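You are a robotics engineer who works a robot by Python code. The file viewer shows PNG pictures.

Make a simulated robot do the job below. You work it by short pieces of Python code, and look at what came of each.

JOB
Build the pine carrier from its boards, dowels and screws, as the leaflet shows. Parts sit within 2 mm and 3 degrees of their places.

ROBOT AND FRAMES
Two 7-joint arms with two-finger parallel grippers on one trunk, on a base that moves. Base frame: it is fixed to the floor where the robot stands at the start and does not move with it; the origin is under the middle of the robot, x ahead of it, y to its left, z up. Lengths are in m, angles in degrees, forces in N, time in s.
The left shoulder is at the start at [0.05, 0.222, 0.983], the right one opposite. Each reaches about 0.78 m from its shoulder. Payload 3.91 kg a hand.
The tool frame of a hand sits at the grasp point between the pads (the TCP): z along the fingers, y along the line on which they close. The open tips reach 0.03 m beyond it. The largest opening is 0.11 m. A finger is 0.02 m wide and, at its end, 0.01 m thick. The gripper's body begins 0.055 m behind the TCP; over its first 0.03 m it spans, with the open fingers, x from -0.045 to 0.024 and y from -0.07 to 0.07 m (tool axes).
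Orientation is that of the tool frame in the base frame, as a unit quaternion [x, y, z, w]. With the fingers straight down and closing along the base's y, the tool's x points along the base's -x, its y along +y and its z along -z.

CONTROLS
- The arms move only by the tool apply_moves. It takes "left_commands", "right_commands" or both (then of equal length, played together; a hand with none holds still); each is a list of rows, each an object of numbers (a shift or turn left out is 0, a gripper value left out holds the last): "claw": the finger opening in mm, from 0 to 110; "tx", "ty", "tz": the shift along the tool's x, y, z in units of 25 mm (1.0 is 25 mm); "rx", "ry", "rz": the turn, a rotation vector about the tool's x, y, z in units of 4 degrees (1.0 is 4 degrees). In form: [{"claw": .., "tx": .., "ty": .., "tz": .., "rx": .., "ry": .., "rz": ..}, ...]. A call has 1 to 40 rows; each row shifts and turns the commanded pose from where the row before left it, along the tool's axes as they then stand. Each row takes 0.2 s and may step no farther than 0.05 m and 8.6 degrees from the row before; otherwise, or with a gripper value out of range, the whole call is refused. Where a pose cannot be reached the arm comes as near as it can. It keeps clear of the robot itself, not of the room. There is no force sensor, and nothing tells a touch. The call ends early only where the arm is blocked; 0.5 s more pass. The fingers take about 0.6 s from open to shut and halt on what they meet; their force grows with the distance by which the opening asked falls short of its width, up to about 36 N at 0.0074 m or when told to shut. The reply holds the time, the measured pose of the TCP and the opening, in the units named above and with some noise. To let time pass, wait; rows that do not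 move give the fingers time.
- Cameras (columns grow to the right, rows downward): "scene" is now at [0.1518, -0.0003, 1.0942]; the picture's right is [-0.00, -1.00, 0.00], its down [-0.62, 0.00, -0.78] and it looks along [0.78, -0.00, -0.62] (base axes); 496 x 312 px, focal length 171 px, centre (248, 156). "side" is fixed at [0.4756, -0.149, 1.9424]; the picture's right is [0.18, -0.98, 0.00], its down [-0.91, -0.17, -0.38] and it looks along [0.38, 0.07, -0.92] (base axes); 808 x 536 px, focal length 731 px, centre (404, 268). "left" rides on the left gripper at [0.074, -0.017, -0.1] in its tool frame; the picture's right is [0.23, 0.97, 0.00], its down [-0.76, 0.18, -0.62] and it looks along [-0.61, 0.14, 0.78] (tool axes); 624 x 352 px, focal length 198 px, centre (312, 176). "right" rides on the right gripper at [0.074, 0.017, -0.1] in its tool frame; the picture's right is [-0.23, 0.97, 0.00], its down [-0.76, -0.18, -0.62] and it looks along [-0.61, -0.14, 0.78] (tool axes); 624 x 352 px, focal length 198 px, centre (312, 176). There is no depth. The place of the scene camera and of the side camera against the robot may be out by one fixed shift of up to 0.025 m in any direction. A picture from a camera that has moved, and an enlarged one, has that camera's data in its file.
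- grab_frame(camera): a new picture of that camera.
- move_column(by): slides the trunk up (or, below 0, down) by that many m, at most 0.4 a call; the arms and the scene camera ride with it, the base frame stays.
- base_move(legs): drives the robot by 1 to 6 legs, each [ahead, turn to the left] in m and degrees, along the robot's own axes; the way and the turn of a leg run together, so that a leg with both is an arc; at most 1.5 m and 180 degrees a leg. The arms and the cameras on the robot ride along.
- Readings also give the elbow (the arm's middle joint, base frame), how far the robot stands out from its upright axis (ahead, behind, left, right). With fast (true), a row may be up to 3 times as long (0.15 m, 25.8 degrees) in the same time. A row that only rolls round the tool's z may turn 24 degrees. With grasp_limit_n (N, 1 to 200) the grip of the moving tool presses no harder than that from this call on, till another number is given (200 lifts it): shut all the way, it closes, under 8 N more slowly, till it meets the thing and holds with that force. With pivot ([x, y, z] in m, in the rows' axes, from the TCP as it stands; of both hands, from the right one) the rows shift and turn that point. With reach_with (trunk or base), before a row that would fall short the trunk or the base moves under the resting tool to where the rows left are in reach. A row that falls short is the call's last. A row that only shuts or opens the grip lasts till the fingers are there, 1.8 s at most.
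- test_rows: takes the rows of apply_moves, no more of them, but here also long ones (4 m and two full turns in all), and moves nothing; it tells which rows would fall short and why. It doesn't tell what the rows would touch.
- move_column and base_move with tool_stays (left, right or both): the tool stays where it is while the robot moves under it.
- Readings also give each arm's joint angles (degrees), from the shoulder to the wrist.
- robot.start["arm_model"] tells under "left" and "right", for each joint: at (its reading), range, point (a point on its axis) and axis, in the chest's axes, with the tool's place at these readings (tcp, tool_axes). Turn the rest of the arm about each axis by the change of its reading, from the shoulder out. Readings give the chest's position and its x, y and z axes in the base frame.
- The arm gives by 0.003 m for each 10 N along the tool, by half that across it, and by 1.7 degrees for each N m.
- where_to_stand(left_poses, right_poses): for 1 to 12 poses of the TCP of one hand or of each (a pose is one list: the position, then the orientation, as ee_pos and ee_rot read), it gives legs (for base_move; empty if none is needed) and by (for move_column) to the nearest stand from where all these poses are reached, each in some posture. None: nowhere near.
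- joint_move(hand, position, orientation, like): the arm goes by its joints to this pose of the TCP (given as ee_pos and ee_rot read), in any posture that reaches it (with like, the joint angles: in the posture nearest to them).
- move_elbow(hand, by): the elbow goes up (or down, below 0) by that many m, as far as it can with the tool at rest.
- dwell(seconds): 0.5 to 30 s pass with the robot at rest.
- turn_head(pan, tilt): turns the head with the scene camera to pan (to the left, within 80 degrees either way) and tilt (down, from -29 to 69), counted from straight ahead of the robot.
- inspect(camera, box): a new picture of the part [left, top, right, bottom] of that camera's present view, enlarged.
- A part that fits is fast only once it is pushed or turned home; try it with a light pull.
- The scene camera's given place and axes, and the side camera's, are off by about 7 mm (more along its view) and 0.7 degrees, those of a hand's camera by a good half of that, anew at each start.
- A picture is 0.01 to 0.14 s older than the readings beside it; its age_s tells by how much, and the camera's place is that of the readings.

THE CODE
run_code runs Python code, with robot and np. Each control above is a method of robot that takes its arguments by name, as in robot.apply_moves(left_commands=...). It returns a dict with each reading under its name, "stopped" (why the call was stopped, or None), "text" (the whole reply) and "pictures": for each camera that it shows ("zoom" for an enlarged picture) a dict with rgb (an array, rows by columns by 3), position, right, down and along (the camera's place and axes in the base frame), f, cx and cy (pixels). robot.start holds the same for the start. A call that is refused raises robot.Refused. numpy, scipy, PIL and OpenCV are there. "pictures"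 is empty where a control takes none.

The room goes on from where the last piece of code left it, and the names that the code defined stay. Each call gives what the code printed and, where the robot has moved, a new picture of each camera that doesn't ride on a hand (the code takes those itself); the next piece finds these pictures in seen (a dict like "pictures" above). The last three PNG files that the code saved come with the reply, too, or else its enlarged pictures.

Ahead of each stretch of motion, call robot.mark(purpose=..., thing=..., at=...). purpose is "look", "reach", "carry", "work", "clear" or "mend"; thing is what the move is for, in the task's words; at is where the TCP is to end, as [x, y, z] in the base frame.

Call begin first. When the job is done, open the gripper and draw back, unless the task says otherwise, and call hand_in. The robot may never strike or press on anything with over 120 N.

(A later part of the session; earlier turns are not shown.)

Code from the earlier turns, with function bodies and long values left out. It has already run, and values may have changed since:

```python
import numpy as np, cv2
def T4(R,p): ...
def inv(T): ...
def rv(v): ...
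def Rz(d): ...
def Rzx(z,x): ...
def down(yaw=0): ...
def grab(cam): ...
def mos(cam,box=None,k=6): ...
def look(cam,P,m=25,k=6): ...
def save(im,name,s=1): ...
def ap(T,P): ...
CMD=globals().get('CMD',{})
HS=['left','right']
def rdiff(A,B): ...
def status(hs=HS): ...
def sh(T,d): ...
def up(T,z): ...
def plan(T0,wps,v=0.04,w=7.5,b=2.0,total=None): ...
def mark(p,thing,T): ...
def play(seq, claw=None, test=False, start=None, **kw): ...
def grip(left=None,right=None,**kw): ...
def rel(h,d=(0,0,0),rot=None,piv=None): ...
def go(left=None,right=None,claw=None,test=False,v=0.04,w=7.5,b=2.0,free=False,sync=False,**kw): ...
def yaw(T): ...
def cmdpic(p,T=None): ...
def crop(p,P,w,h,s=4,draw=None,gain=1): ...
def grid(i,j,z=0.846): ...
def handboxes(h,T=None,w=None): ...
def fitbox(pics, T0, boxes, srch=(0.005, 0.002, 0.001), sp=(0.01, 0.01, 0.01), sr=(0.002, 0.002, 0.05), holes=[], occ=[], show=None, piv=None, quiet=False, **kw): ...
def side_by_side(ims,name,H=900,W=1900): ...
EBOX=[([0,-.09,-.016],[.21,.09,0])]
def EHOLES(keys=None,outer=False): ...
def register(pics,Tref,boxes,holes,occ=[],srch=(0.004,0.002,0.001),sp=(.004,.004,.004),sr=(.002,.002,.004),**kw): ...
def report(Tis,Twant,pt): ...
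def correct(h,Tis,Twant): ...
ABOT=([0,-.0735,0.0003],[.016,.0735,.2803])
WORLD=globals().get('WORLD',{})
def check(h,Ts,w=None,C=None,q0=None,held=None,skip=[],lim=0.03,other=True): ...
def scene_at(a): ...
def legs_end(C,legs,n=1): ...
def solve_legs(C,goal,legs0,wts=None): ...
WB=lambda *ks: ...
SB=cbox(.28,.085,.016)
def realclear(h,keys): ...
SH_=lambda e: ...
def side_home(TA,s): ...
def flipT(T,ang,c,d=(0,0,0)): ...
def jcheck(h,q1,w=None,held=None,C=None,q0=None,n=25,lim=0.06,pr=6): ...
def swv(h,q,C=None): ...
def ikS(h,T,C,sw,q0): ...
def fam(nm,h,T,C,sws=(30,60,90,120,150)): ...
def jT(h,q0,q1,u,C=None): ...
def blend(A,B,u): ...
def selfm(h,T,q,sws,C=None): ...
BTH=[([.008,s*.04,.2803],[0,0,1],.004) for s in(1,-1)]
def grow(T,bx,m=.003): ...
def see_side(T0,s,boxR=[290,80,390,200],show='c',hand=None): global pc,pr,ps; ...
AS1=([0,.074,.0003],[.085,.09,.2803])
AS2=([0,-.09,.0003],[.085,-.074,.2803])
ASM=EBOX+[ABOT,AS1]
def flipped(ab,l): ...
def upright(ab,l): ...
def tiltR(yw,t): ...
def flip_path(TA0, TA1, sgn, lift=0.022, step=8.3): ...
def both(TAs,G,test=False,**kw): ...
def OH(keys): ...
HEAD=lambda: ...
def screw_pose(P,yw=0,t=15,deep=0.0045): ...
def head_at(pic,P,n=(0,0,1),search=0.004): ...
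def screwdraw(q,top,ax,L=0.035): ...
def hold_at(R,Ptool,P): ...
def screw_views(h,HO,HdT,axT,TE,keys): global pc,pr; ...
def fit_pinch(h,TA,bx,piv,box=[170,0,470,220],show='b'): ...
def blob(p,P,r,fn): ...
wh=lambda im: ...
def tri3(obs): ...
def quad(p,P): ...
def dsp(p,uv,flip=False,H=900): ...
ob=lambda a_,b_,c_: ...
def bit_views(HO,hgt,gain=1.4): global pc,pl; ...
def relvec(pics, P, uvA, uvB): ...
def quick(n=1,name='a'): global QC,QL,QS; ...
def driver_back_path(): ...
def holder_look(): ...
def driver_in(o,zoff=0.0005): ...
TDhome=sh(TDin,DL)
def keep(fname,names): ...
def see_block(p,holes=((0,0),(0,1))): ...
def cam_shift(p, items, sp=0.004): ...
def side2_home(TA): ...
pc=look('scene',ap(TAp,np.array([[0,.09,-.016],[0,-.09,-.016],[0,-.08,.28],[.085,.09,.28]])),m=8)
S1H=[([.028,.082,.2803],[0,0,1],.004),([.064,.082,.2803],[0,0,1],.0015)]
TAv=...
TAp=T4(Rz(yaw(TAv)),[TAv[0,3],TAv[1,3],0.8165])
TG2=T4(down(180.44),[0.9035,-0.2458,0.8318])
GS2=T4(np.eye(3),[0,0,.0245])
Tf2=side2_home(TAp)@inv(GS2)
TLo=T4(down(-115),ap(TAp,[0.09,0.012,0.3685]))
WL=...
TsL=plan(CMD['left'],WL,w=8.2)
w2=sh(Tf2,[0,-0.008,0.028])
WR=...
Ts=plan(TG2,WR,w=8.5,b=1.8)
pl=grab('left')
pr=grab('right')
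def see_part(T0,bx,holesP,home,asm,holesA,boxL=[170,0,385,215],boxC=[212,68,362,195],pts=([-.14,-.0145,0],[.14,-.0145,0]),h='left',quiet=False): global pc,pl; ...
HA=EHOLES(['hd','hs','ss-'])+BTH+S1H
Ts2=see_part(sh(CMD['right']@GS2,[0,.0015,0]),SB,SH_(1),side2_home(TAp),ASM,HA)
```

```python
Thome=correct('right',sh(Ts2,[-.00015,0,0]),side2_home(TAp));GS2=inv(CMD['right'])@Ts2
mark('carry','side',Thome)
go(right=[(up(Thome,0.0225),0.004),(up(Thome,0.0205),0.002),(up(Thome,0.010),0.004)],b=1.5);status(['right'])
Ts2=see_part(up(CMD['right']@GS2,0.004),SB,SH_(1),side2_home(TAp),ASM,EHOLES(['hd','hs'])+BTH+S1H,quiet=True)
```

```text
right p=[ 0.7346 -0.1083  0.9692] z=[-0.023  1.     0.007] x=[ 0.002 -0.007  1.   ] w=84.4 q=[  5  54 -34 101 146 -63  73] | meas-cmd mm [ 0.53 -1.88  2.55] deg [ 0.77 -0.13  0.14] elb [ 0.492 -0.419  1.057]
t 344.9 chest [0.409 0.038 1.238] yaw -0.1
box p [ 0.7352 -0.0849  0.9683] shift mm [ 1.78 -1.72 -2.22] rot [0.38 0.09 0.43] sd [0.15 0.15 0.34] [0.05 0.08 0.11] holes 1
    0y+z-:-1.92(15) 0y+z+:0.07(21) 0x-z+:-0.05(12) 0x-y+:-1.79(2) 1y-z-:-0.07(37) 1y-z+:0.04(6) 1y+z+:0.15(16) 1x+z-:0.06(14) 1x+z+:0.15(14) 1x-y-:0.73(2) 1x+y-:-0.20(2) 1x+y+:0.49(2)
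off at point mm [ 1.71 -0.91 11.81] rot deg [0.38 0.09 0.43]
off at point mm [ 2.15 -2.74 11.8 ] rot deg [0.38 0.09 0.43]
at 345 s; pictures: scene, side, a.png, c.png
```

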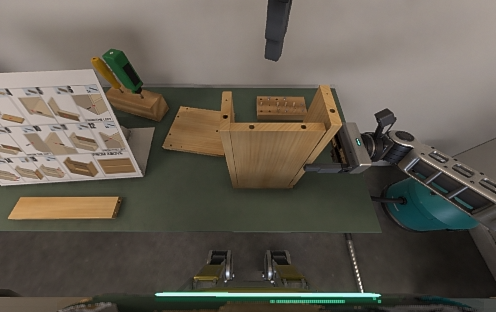

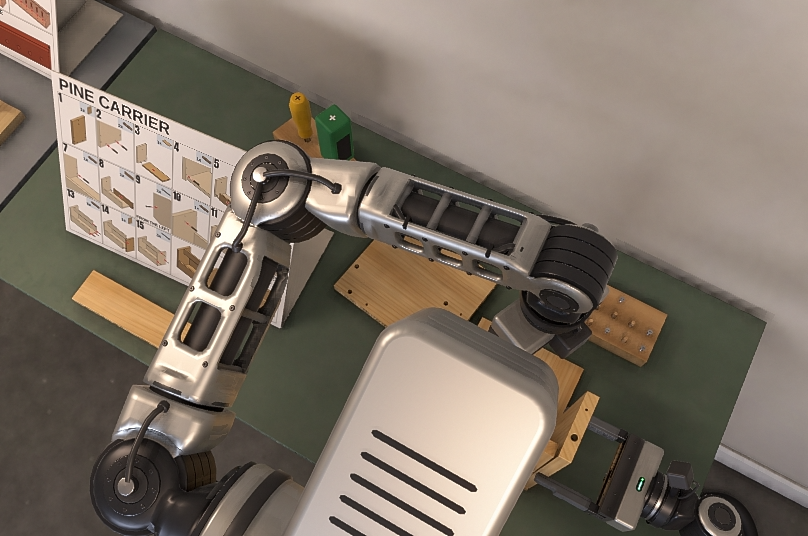

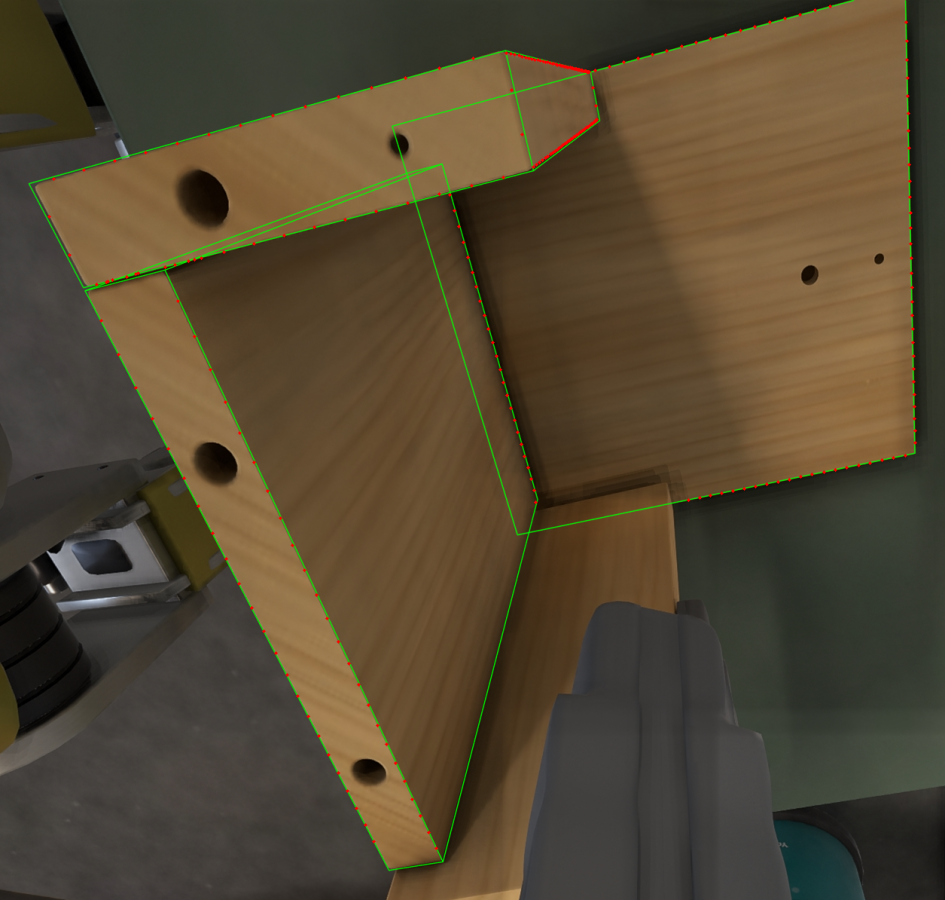

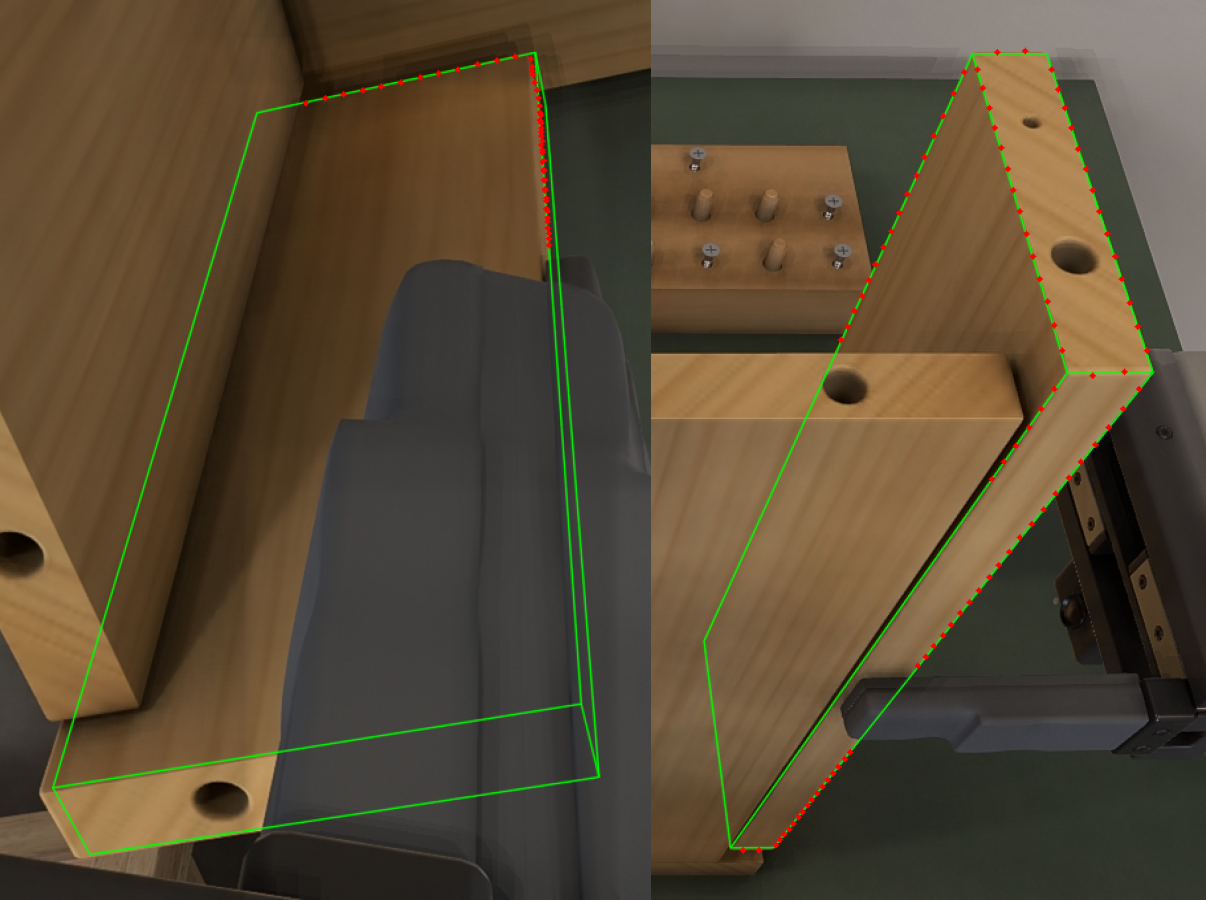

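```python
occH=handboxes('left')+handboxes('right')
Ts2=fitbox([pl,pc],up(CMD['right']@GS2,0.004),SB,holes=SH_(1),occ=occH+grow(TAp,ASM,.001),srch=(0.003,0.002,0.001),sp=(.004,.004,.004),sr=(.01,.01,.01),show='c',sil=True)
for p in([-.14,-.0145,0],[.14,-.0145,0]): report(Ts2,side2_home(TAp),p)
```

```text
box p [ 0.7333 -0.0837  0.9706] shift mm [-0.08 -0.46  0.11] rot [ 0.28 -0.03  0.01] sd [0.18 0.17 0.39] [0.05 0.08 0.13] holes 1
    0y+z-:-0.06(15) 0x-z+:-0.26(12) 0x-y+:-0.10(2) 1y-z-:-0.19(37) 1y+z+:0.05(16) 1x+z-:-0.04(14) 1x-y-:-0.10(2) 1x+y+:-0.04(2)
off at point mm [ 0.13  0.22 14.1 ] rot deg [ 0.28 -0.03  0.01]
off at point mm [ 0.   -1.14 14.1 ] rot deg [ 0.28 -0.03  0.01]
at 345 s; pictures: c.png
```

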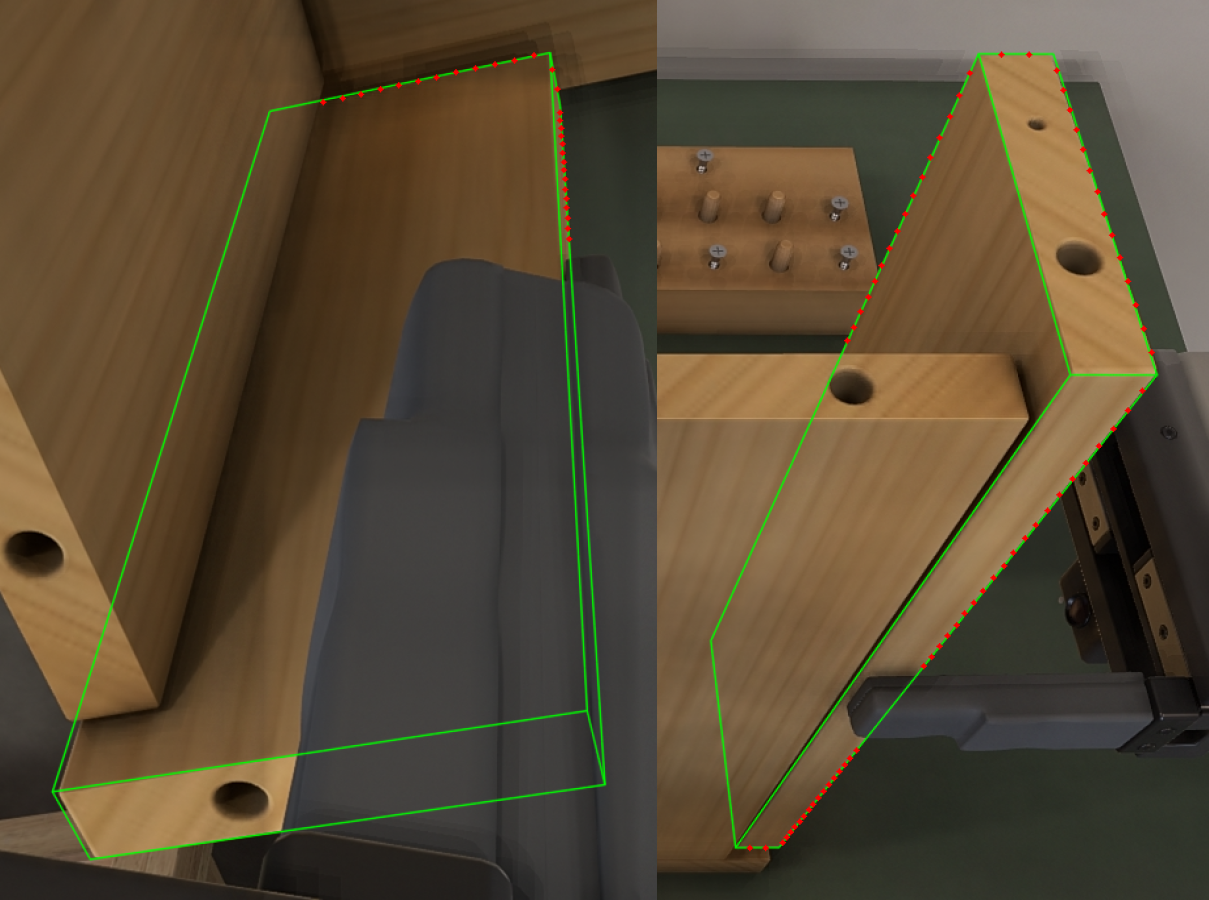

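```python
Pt=ap(TAp,[.031,-.082,.28])+[0,0.0015,0.0005]
TLp=T4(down(-90),Pt+[0,0,0.03])
check('left',plan(CMD['left'],[up(TLp,0.045),(up(TLp,0.018),0.012)]),lim=0.04)
mark('work','side',TLp)
go(left=[up(TLp,0.045),(up(TLp,0.018),0.012)],w=8)
dR=np.linspace(0.018,-0.019,9)[1:];dL=np.clip(np.interp(dR,[-0.019,0.010,0.018],[-0.001,0.011,0.010]),-0.001,0.011)
play({'left':[up(TLp,d) for d in dR]+[up(TLp,dR[-1])],'right':[up(Thome,d) for d in dL]});status()
pc=mos('scene',[212,68,362,195]);save(pc,'a')
```

```text
left 8 rows, end q [111.  -6. -90.  90. 110. -88.   6.] limit margin 17 err 0.000 | fing-asm 19@7
left p=[ 0.7207 -0.0835  1.1254] z=[ 0.001 -0.004 -1.   ] x=[ 0.002  1.    -0.004] w=0.0 q=[103  -7 -87  90 103 -91   8] | meas-cmd mm [-1.06 -1.74 17.42] deg [-0.2  -0.08 -0.11] elb [0.745 0.205 1.303]
right p=[ 0.7342 -0.1075  0.9557] z=[-0.02   1.     0.004] x=[ 0.002 -0.004  1.   ] w=84.4 q=[  5  53 -35  98 146 -64  72] | meas-cmd mm [ 0.07 -1.07  0.04] deg [ 0.64 -0.17 -0.05] elb [ 0.491 -0.414  1.048]
t 348.6 chest [0.408 0.039 1.235] yaw -0.1
at 349 s; pictures: scene, side, a.png
```

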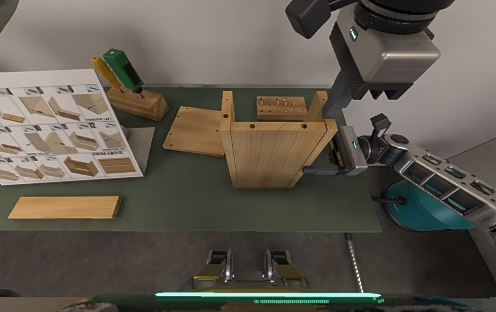

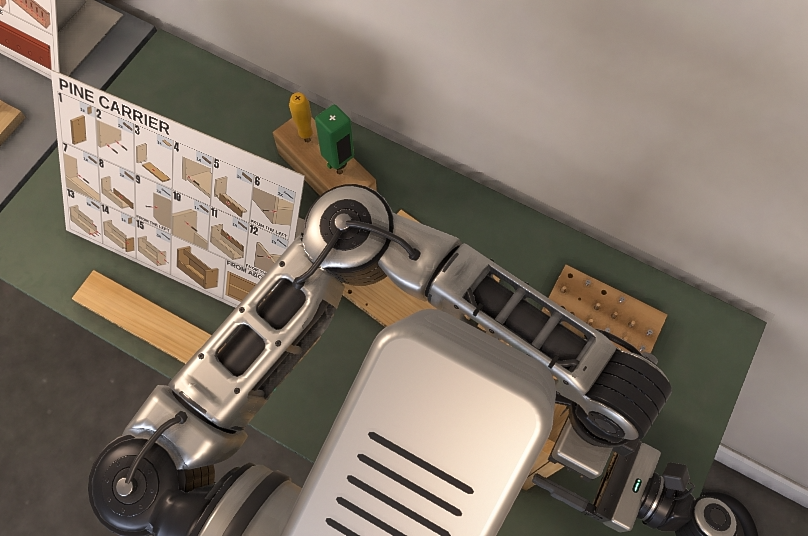

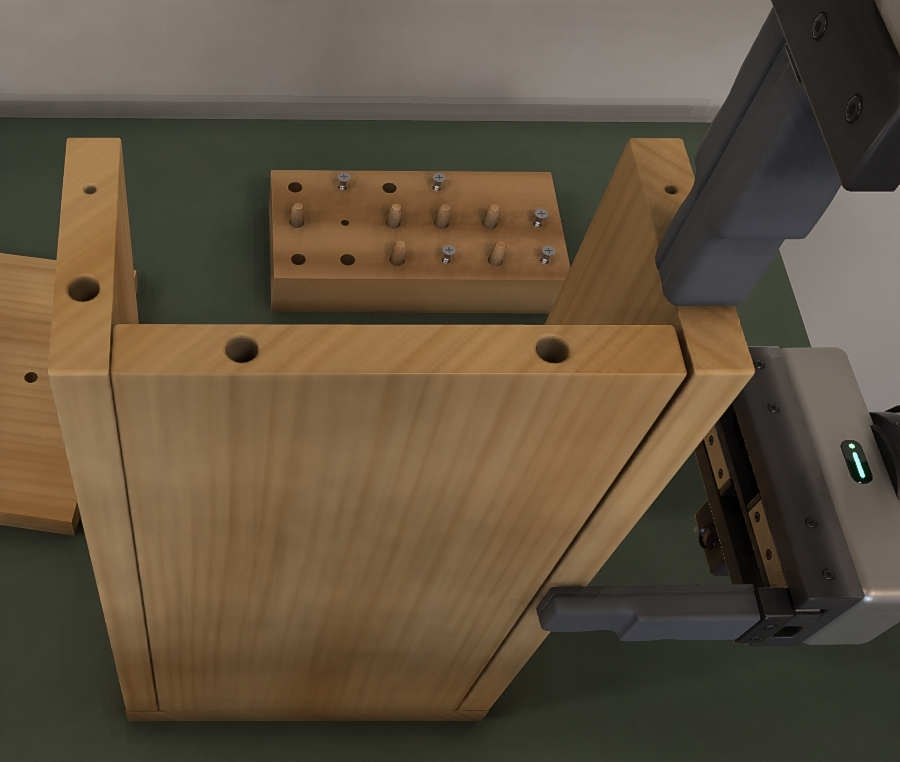

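```python
ASM=EBOX+[ABOT,AS1,AS2];WORLD['asm']=(TAp,ASM)
GSn=T4(np.diag([1.,-1,-1]),[0,0,.0235]);TLg=sh(side_home(TAp,1)@inv(GSn),[0,0.0005,0])
WL=[(up(TLp,0.012),0.016),T4(down(-70),[0.745,0.02,1.17]),T4(Rzx([0,-0.6,-0.8],[-1,0,0]),[0.745,0.18,1.12]),sh(TLg,[0,0.05,0.012]),(sh(TLg,[0,0.03,0]),0.02),(TLg,0.014)]
Ts=plan(CMD['left'],WL,w=8.4);check('left',Ts[4:],w=0.104,lim=0.05)
r=go(left=WL,w=8.4,test=True)
if 'short' not in r['text']:
    mark('reach','side',TLg)
    play({'left':Ts,'right':[CMD['right']]*2+[rel('right',[0,.0007,.0007],rot=[-0.25,0,0])]},claw={'left':{10:104}});status()
    pl=cmdpic(mos('left',[200,0,480,230],k=3))
    Ts1=fitbox([pl],side_home(TAp,1),SB,occ=handboxes('left',CMD['left']),srch=(0.004,0.002,0.001),sp=(.004,.002,1e-4),sr=(.005,.01,.005),sil=True);print((inv(CMD['left'])@Ts1).round(4))
    pc=mos('scene',[212,68,362,195]);S2H=[([.028,-.082,.2803],[0,0,1],.004)]
    register([pc],TAp,EBOX+[ABOT,AS1],BTH+S1H,occ=handboxes('left')+handboxes('right')+grow(side2_home(TAp),SB),sr=(.003,.003,.004))
    Ts2=fitbox([pc],side2_home(TAp),SB,holes=SH_(1),occ=handboxes('right')+grow(TAp,EBOX+[ABOT,AS1],.001),srch=(0.003,0.002,0.001),sp=(.0005,.0005,.003),sr=(.005,.005,.01),show='a',piv=[-.14,-.0145,0])
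    for p in([-.14,-.0145,0],[.14,-.0145,0]): report(Ts2,side2_home(TAp),p)
```

```text
left 28 rows, end q [ -5.  25. -15. 104. 112. -70.  92.] limit margin 16 err 0.000 | fing-asm 9@25, wrist-leaflet 42@22
32 rows: every row is in reach
left p=[0.7336 0.1027 0.955 ] z=[ 0.013 -1.    -0.009] x=[-0.001 -0.009  1.   ] w=103.3 q=[ 21  52 -60 105 154 -44  65] | meas-cmd mm [ 1.48 -2.06 -1.51] deg [ 0.53 -0.06  0.41] elb [0.541 0.481 1.055]
right p=[ 0.7342 -0.1065  0.9566] z=[-0.021  1.    -0.001] x=[0.001 0.001 1.   ] w=84.4 q=[  5  53 -35  99 146 -63  72] | meas-cmd mm [ 0.14 -0.81  0.22] deg [ 0.59 -0.23  0.05] elb [ 0.492 -0.414  1.051]
t 355.5 chest [0.41  0.038 1.235] yaw -0.1
box p [0.732  0.0822 0.9565] shift mm [-0.24  1.46 -0.  ] rot [-0.22 -0.05 -0.01] sd [0.09 0.2  0.1 ] [0.19 0.1  0.29] holes 0
    0y-z+:-0.00(21) 0y+z+:-0.01(18)
[[ 1.      0.0009 -0.0038 -0.    ]
 [ 0.0009 -1.     -0.0002  0.0002]
 [-0.0038  0.0002 -1.      0.0225]
 [ 0.      0.      0.      1.    ]]
box p [ 0.6905 -0.0016  0.8154] shift mm [ 0.25 -0.12 -1.12] rot [-0.09 -0.03 -0.06] sd [0.12 0.12 0.16] [0.03 0.03 0.05] holes 3
    0x-z-:0.08(51) 0x-z+:0.19(50) 0x-y-:-0.36(41) 0x-y+:-0.03(79) 0y+z+:-0.01(14) 0x+z+:0.01(26) 0y-z-:0.52(1) 0y-z+:0.21(14) 0x+y-:0.26(14)
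box p [ 0.7338 -0.0832  0.9554] shift mm [ 0.31  0.18 -1.09] rot [0.09 0.11 0.02] sd [0.39 0.34 0.62] [0.09 0.12 0.15] holes 1
    0y-z-:-0.13(37) 0y+z+:0.06(14) 0x+z-:-0.01(14) 0x+z+:0.13(11) 0x+y-:-0.27(2) 0x+y+:0.29(2)
off at point mm [ 0.31  0.18 -1.09] rot deg [0.09 0.11 0.02]
off at point mm [ 0.84 -0.27 -1.09] rot deg [0.09 0.11 0.02]
at 355 s; pictures: scene, side, a.png
```

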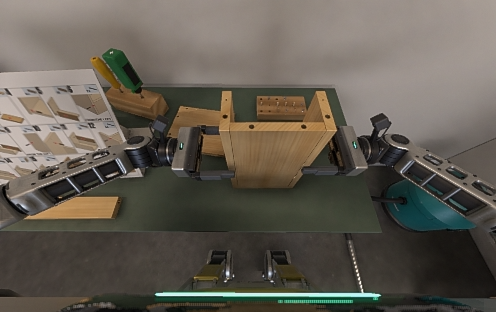

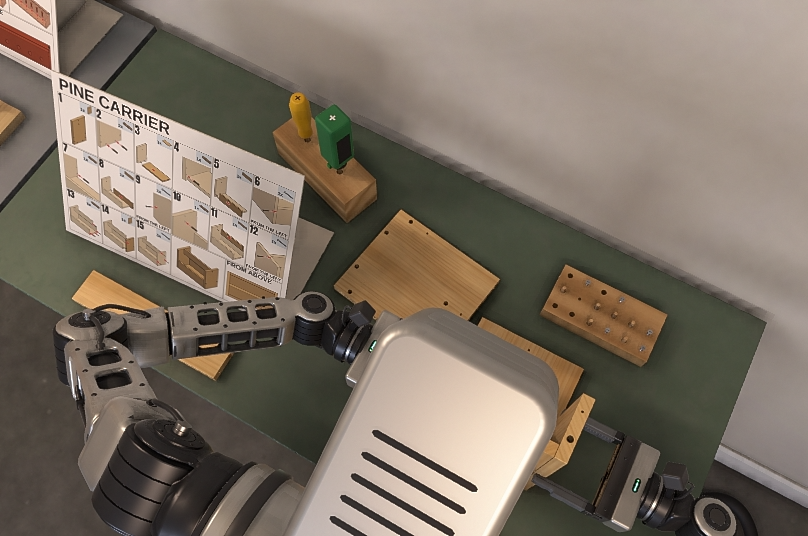

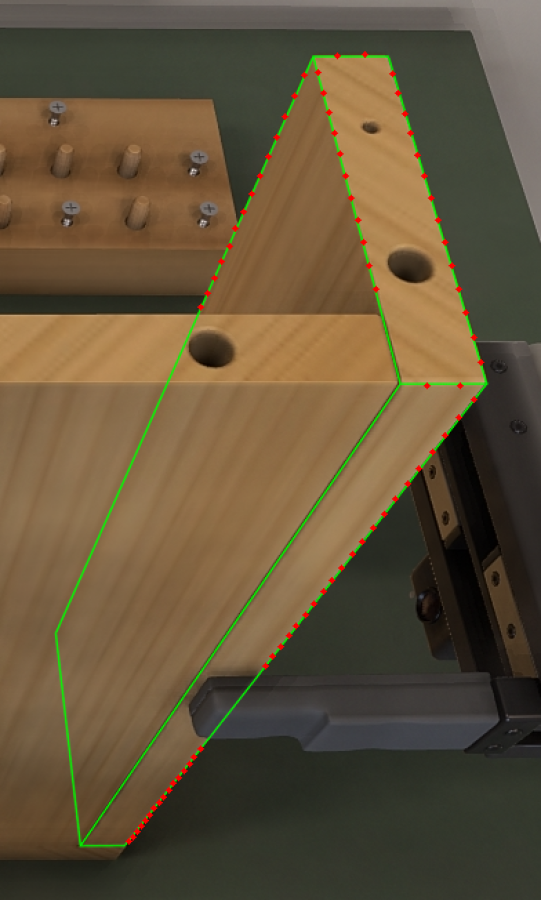

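```python
def reoff(T,d,r): return T4(rv(r)@T[:3,:3],T[:3,3]+np.array(d)*1e-3)
oL=([.6,-1.6,-1.0],[.22,-.07,.22]);oR=([.3,-.8,.1],[.4,-.18,0])
CMD['left']=reoff(CMD['left'],*oL);TDhome=reoff(TDhome,*oL);CMD['right']=reoff(CMD['right'],*oR)
G={h:inv(TAp)@CMD[h] for h in HS}
TAf=flipped(0.804,0.012)
TAs=flip_path(TAp,up(TAf,0.016),1);TAs=TAs[:-1]+[up(TAf,z) for z in(0.014,0.008,0.003,0.0005,-0.0006)]
del WORLD['asm']
for h in HS: check(h,[T@G[h] for T in TAs],held=(inv(G[h]),ASM) if h=='left' else None,other=False,lim=0.05,w=0.085)
r=both(TAs,G,test=True)
if 'short' not in r['text']:
    mark('reach','side',CMD['left']);grip(left=0);status(['left'])
    mark('carry','carrier',TAf@G['left']);both(TAs,G);status()
    def see_flipped(T0,keys,show=None):
        pc=look('scene',ap(T0,np.array([[0,.09,-.016],[.21,-.09,0],[0,-.09,-.016],[.21,.09,0]])),m=8)
        T=fitbox([pc],T0,EBOX,holes=OH(keys),occ=handboxes('left')+handboxes('right'),srch=(0.005,0.002,0.001),sp=(.004,.004,.001),sr=(.01,.01,.01),piv=[.064,0,-.016],show=show);print('tilt',rdiff(T,flipped(0,0)).round(2));return T
    TAv=see_flipped(TAf,['ss-','hs'],'a');WORLD['asm']=(TAv,ASM)
```

```text
left 30 rows, end q [ -0.  21. -12.  95. 111. -77. -90.] limit margin 26 err 0.000 | held-table -1@29, held-B 16@1, held-block 36@3, wrist-leaflet 36@29, fore-leaflet 44@29, held-chest 44@25, cam-table 35@29
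right 30 rows, end q [ -2.  25.  -6.  93. 115. -82. -91.] limit margin 28 err 0.000 | cam-table 34@29
30 rows: every row is in reach
left p=[0.7334 0.1026 0.9549] z=[ 0.013 -1.    -0.008] x=[-0.    -0.008  1.   ] w=84.6 q=[ 21  52 -60 105 154 -44  65] | meas-cmd mm [ 0.73 -0.6  -0.56] deg [0.24 0.05 0.17] elb [0.541 0.482 1.057]
t 356.4 chest [0.41  0.038 1.235] yaw -0.1
left p=[0.7611 0.116  0.9417] z=[-0.011 -1.     0.007] x=[-0.    -0.007 -1.   ] w=84.6 q=[  2  27 -18  95 117 -72 -92] | meas-cmd mm [ 0.22 -0.37  0.28] deg [-0.18  0.09 -0.42] elb [0.485 0.385 0.968]
right p=[ 0.7606 -0.0939  0.9401] z=[0.017 1.    0.003] x=[-0.002  0.003 -1.   ] w=84.4 q=[ -2  25  -6  93 115 -82 -92] | meas-cmd mm [ 0.13 -0.55 -0.34] deg [-0.03  0.01 -0.17] elb [ 0.47  -0.308  0.965]
t 362.8 chest [0.411 0.038 1.236] yaw -0.1
box p [0.8024 0.0122 1.0813] shift mm [-1.61  0.2   0.36] rot [ 0.19  0.06 -0.06] sd [0.05 0.05 0.08] [0.06 0.05 0.02] holes 2
    0y-z-:0.02(35) 0y+z-:0.00(35) 0x-z-:0.00(30) 0x+z-:-0.00(30) 0x+z+:0.00(30) 0x+y-:0.01(2) 0x+y+:-0.01(2)
tilt [ 0.19  0.06 -0.06]
at 363 s; pictures: scene, side, a.png
```

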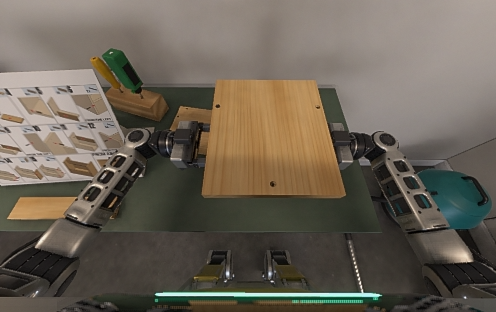

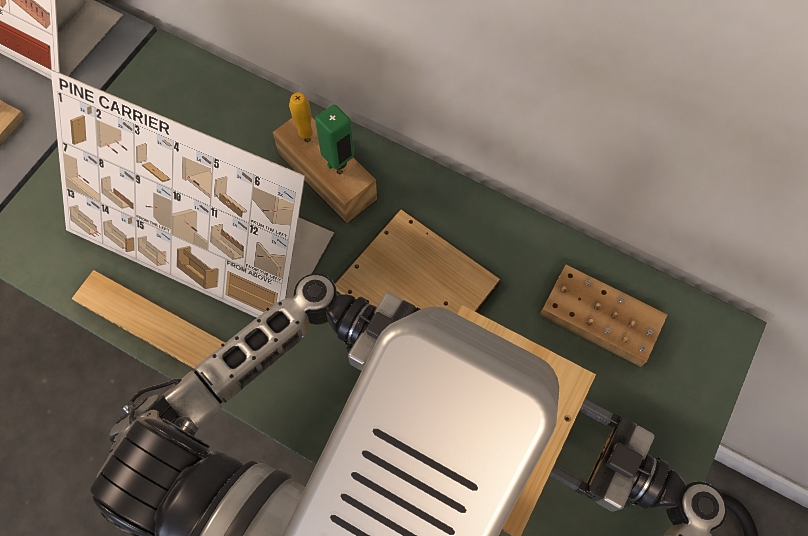

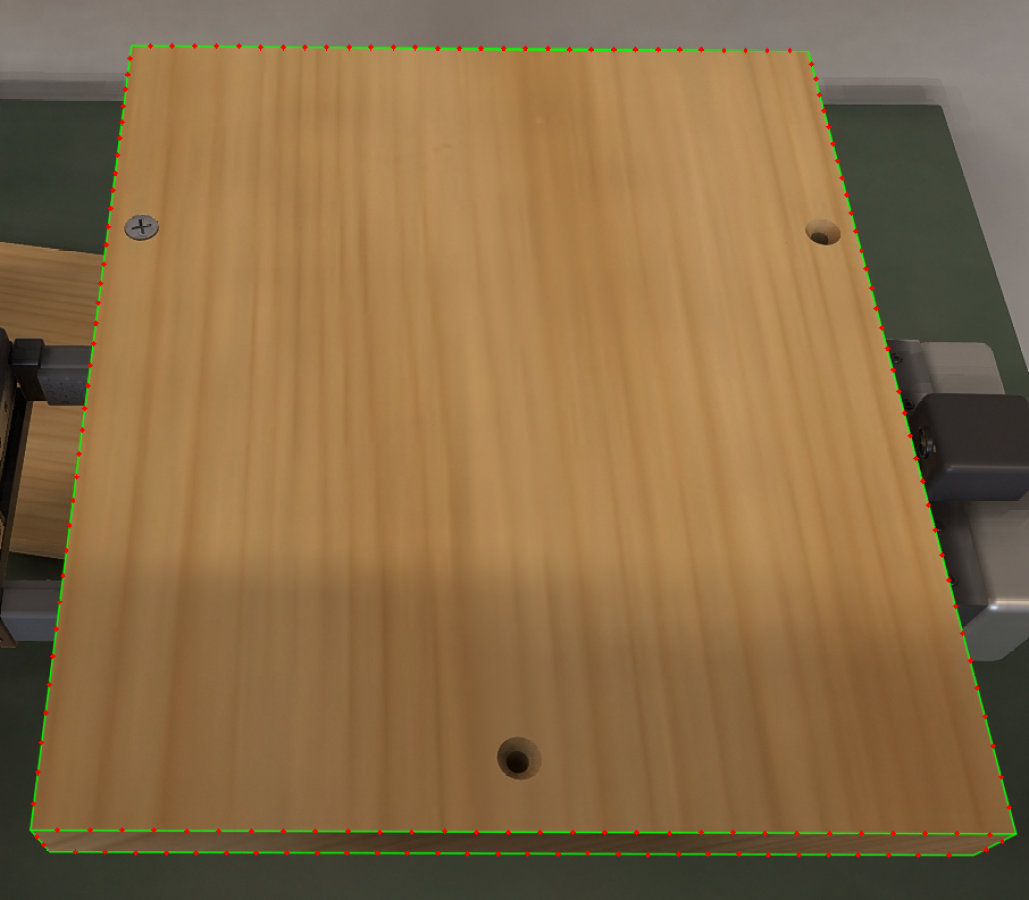

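```python
GLs=CMD['left'].copy();GRs=CMD['right'].copy()
def to_driver(L0):
    return [(T4(rv([18,0,0])@L0[:3,:3],L0[:3,3]+[0,.035,.012]),0.02),T4(rv([55,0,0])@L0[:3,:3],[0.77,0.20,1.02]),T4(down(-55),[0.87,0.29,1.13]),up(TDhome,0.13),(up(TDhome,0.088),0.02)]
def to_screw(R0,TSg):
    return [(T4(rv([-10,0,0])@R0[:3,:3],R0[:3,3]+[0,-.04,.006]),0.022),T4(blend(R0,TSg,0.45)[:3,:3],[0.89,-0.18,0.96]),up(TSg,0.06),(up(TSg,0.02),0.015)]
PS=grid(2,1,.8392)+[.0003,0,0];TSg=screw_pose(PS,yw=30,t=20,deep=.004)
TsL=plan(GLs,to_driver(GLs),w=8.3);TsR=plan(GRs,to_screw(GRs,TSg),w=8.3,total=len(TsL))
check('left',TsL,w=0.102,lim=0.045);check('right',TsR,w=0.06,lim=0.06)
r=play({'left':[GLs]+TsL,'right':[GRs]+TsR+[TSg]},test=True)
if 'short' not in r['text']:
    mark('reach','screw',TSg)
    play({'left':[GLs]+TsL,'right':[GRs]+TsR},claw={'left':{0:102,10:58},'right':{0:102,7:17}});status();realclear('right',['asm'])
    def see_driver():
        pl=cmdpic(mos('left',[280,110,345,170]));P=ap(TDhome,[0,0,-.046]);u=blob(pl,P,55,lambda im:(im[...,0]>110)&(im[...,2]>90));Pm=pl.onz(u,P[2])
        r_=pl.rect(Pm,-TDhome[:3,0],TDhome[:3,1],.03,.03,.0001);m=wh(r_[200:400,200:400].astype(np.float32));ys,xs=np.nonzero(m);zc=(xs-xs.mean())-1j*(ys-ys.mean());ang=np.degrees(np.angle((zc**4).sum()))/4
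        print('driver top off',((Pm-P)*1e3).round(2),'turn %.1f'%ang,'cross %.1f'%((xs.max()-xs.min()+1)*.1));return Pm,ang,r_
    Pm,ang,r_=see_driver()
    pr=cmdpic(mos('right',[255,80,380,190]));o=head_at(pr,PS);print('head',((o[0]-PS)*1e3).round(2),o[1:3]);Hd=o[0]
    side_by_side([r_,pr],'a',H=700)
```

```text
left 22 rows, end q [ 92.  37. -89.  44.  90. -93. -12.] limit margin 17 err 0.000 | fore-leaflet 43@1, wrist-leaflet 35@1, cam-table 41@0, fing-asm 7@0, fing-drivers 25@21
right 22 rows, end q [ 61.  11. -65.  51.  55. -65.   5.] limit margin 33 err 0.000 | cam-table 37@0, fing-asm -7@0, fore-asm 48@21, fing-block 21@21, fing-table 51@21
24 rows: every row is in reach
left p=[0.9969 0.4119 1.0665] z=[ 0.004  0.005 -1.   ] x=[-0.945  0.326 -0.002] w=57.8 q=[ 86  37 -74  44  78 -97 -13] | meas-cmd mm [-0.66  1.42 -1.84] deg [ 0.06 -0.14  0.05] elb [0.709 0.424 1.224]
right p=[ 1.0231 -0.0408  0.8843] z=[ 0.299  0.169 -0.939] x=[-0.813 -0.47  -0.344] w=17.3 q=[ 53   5 -44  50  37 -72  -2] | meas-cmd mm [ 0.36 -0.11  0.7 ] deg [-0.13 -0.19 -0.06] elb [ 0.706 -0.197  1.072]
t 368.1 chest [0.41  0.038 1.236] yaw -0.1
swivel -140 {'asm': 32}
driver top off [1.45 1.39 0.  ] turn -0.2 cross 10.1
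head [-1.39 -0.84  0.  ] (np.float64(0.003931753265035648), np.float64(1.0))
at 368 s; pictures: scene, side, a.png
```

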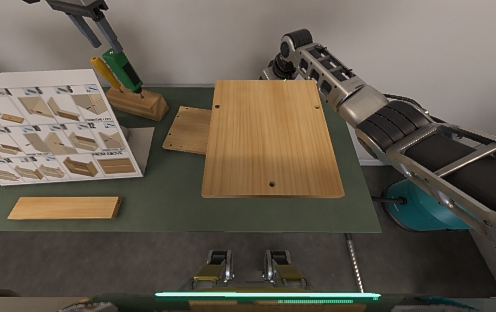

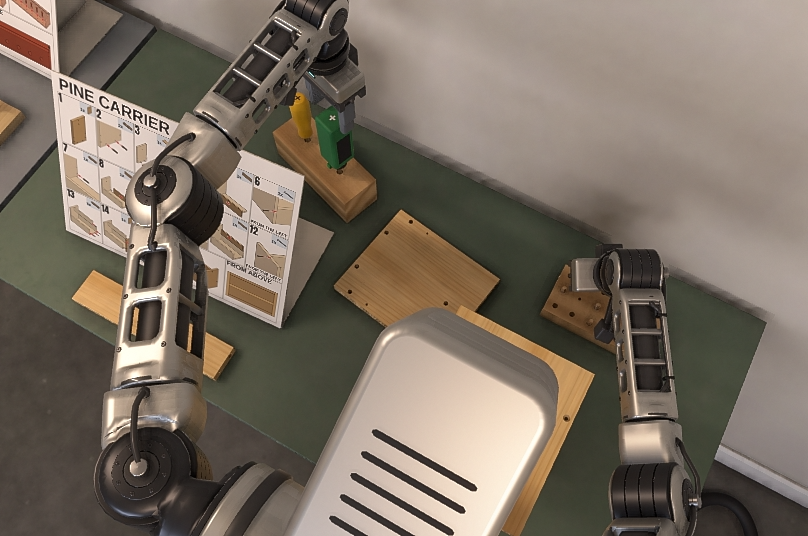

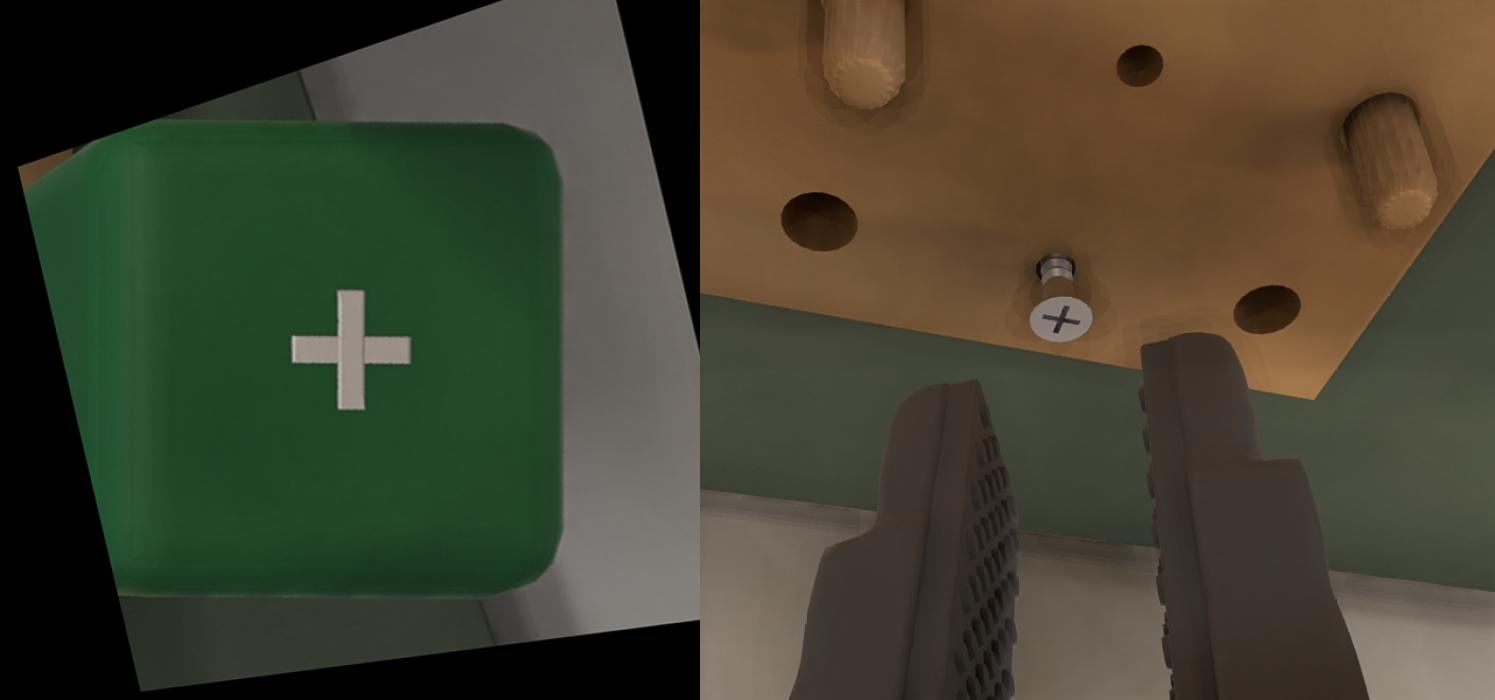

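```python
TAv=see_flipped(TAv,['ss-','hs']);TAf=TAv.copy();WORLD['asm']=(TAf,ASM)
TDg=sh(TDhome,(Pm-ap(TDhome,[0,0,-.046]))*0.55+[0,0,-.0005]);TSg=screw_pose(Hd+[.0002,0,0],yw=30,t=20,deep=.004)
HO=ap(TAf,[.064,-.082,-.016]);HdT=ap(inv(TSg),Hd)+[-.0004,0,0];axT=TSg[:3,:3].T@np.array([0,0,-1.])
Th=hold_at(tiltR(85,20),HdT,HO+[0,0,0.035+0.007])
WR=[(up(TSg,0.012),0.006),(up(TSg,0.045),0.014),T4(tiltR(38,20),[0.985,-0.08,1.04]),T4(tiltR(55,20),[0.87,-0.10,1.20]),up(Th,0.025),(Th,0.012)]
TLw=T4(down(-55),[0.88,0.21,1.30])
WL=[(up(TDg,0.015),0.008),(up(TDg,0.08),0.02),T4(down(-30),[0.975,0.32,1.13]),TLw]
SCR=(T4(Rzx(axT,[1,0,0]),HdT),[([-.002,-.002,0],[.002,.002,.035])])
check('right',plan(TSg,WR,w=8.2)[4:],held=SCR,w=0.007,lim=0.05)
mark('reach','screw',TSg)
go(left=[(up(TDg,0.06),0.015),(up(TDg,0.01),0.02),(TDg,0.01)],right=[(up(TSg,0.012),0.004),(TSg,0.004)],b=1.5,sync=True)
grip(right=0,grasp_limit_n=15);grip(left=0,grasp_limit_n=200);status();TDhome=CMD['left'].copy()
mark('carry','screw',Th)
go(left=WL,right=WR,w=8.2,sync=True);status()
o,o2=screw_views('right',HO,HdT,axT,TAv,None)
```

```text
box p [0.8021 0.0132 1.0809] shift mm [-0.35  1.07 -0.59] rot [-0.2  -0.18  0.02] sd [0.05 0.05 0.08] [0.06 0.05 0.02] holes 2
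    0y-z-:0.01(35) 0y+z-:0.00(35) 0x-z-:0.01(30) 0x+z-:0.00(30) 0x+z+:0.01(30) 0x+y-:-0.00(2) 0x+y+:-0.00(2)
tilt [-0.02 -0.12 -0.04]
right 17 rows, end q [101.  53. -79. 128. 111. -82.  -8.] limit margin 16 err 0.000 | fore-asm 42@0, fing-block 42@0, held-table 44@0, held-block 14@0, held-asm 7@16, fing-asm 35@16
left p=[0.9983 0.4121 0.9807] z=[ 0.003 -0.    -1.   ] x=[-0.946  0.325 -0.003] w=42.1 q=[ 78  36 -76  41  79 -87 -14] | meas-cmd mm [-0.08  0.89  0.87] deg [-0.24 -0.08  0.12] elb [0.709 0.416 1.188]
right p=[ 1.0229 -0.0402  0.8635] z=[ 0.299  0.169 -0.939] x=[-0.813 -0.47  -0.343] w=6.2 q=[ 53   4 -44  47  37 -69  -3] | meas-cmd mm [ 1.31  1.29 -0.11] deg [-0.11 -0.14 -0.02] elb [ 0.707 -0.195  1.066]
t 371.9 chest [0.408 0.036 1.233] yaw -0.1
left p=[0.8793 0.2095 1.3016] z=[ 0.004  0.002 -1.   ] x=[-0.573  0.82  -0.001] w=42.1 q=[ 127   30  -99   73  118 -108  -10] | meas-cmd mm [-0.71 -0.54  1.55] deg [ 0.11 -0.23 -0.05] elb [0.677 0.391 1.393]
right p=[ 0.7361 -0.0772  1.1624] z=[ 0.033  0.338 -0.941] x=[-0.082 -0.937 -0.339] w=6.2 q=[ 78  46 -52 128 102 -99  -3] | meas-cmd mm [-1.19  0.57 -0.7 ] deg [-0.19 -0.17 -0.08] elb [ 0.671 -0.387  1.201]
t 376.5 chest [0.409 0.037 1.236] yaw -0.1
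hole by hand cam (array([ 1.38, -1.68,  0.  ]), np.float64(4.06), np.float64(0.7083333333333334)) by head (array([-0.53,  0.31,  0.  ]), np.float64(4.16), np.float64(0.9444444444444444))
at 377 s; pictures: scene, side, a.png
```

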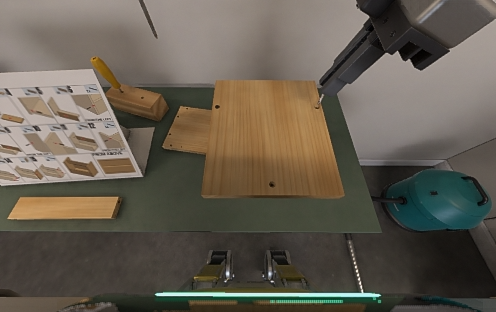

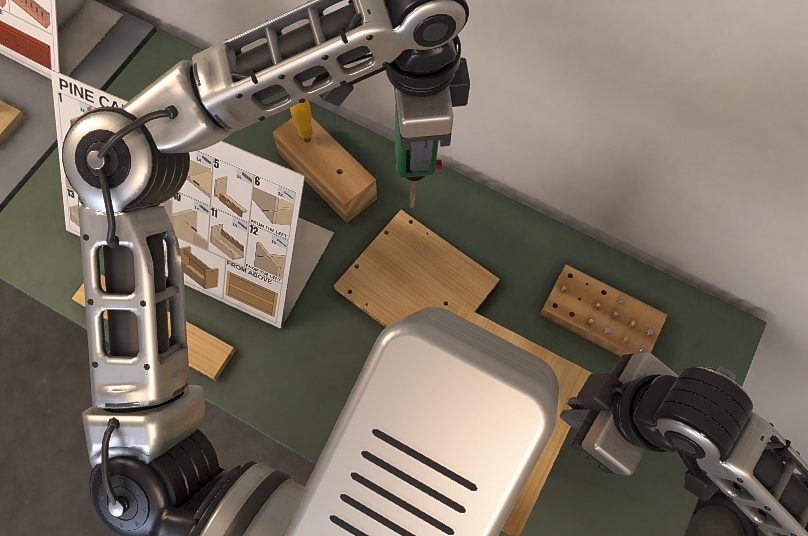

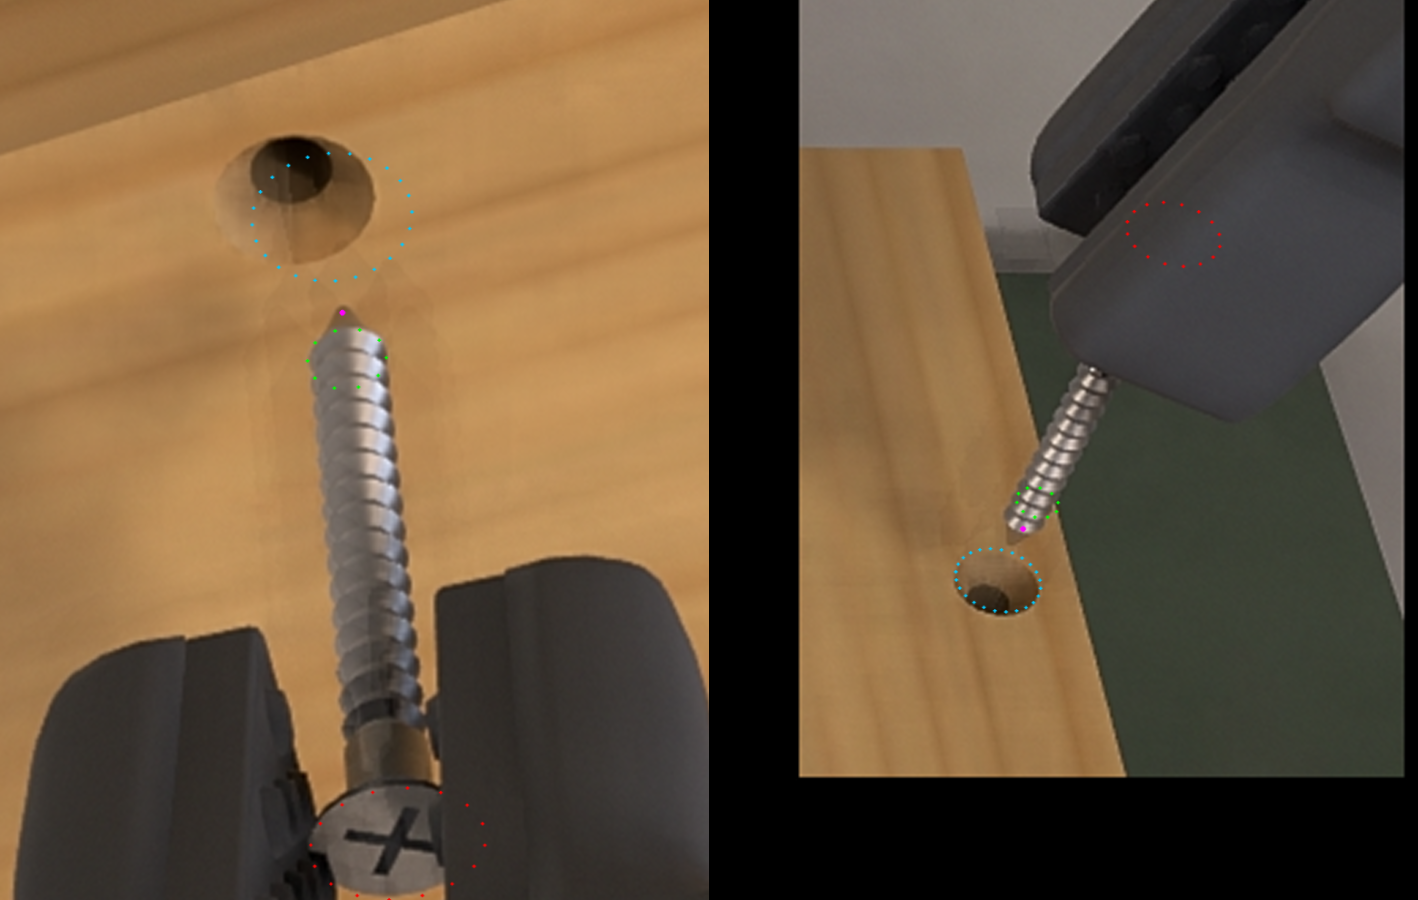

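```python
top=ap(CMD['right'],HdT);ax=CMD['right'][:3,:3]@axT
Q2=[crop(p,top+ax*0.025,260,330,3) for p in(pr,pc)]
d,e=relvec(Q2,top+ax*.035,[np.array([343,308])*1.1,np.array([303,545])*1.1],[np.array([295,199])*1.1,np.array([288,583])*1.1]);print((d*1e3).round(2),e)
T1=rel('right',d+[0,0,.003]);T2=rel('right',d+[0,0,-.0145])
mark('carry','screw',T2)
go(right=[(T1,0.003),(T2,0.005)],b=1.5);status(['right'])
p1=mos('right',[275,95,360,165]);c1=look('scene',np.array([HO,HO+[0,0,.03]]),m=12)
side_by_side([p1,c1],'a',H=700)
```

```text
[ 1.63 -1.55 -7.14] [-0.7  1.   1.   2.2]
right p=[ 0.7385 -0.0795  1.1408] z=[ 0.032  0.338 -0.941] x=[-0.081 -0.937 -0.339] w=6.2 q=[ 74  47 -53 129  99 -97  -5] | meas-cmd mm [-0.43 -0.11 -0.59] deg [-0.17 -0.12 -0.01] elb [ 0.669 -0.392  1.188]
t 378.2 chest [0.409 0.037 1.236] yaw -0.1
at 378 s; pictures: scene, side, a.png
```

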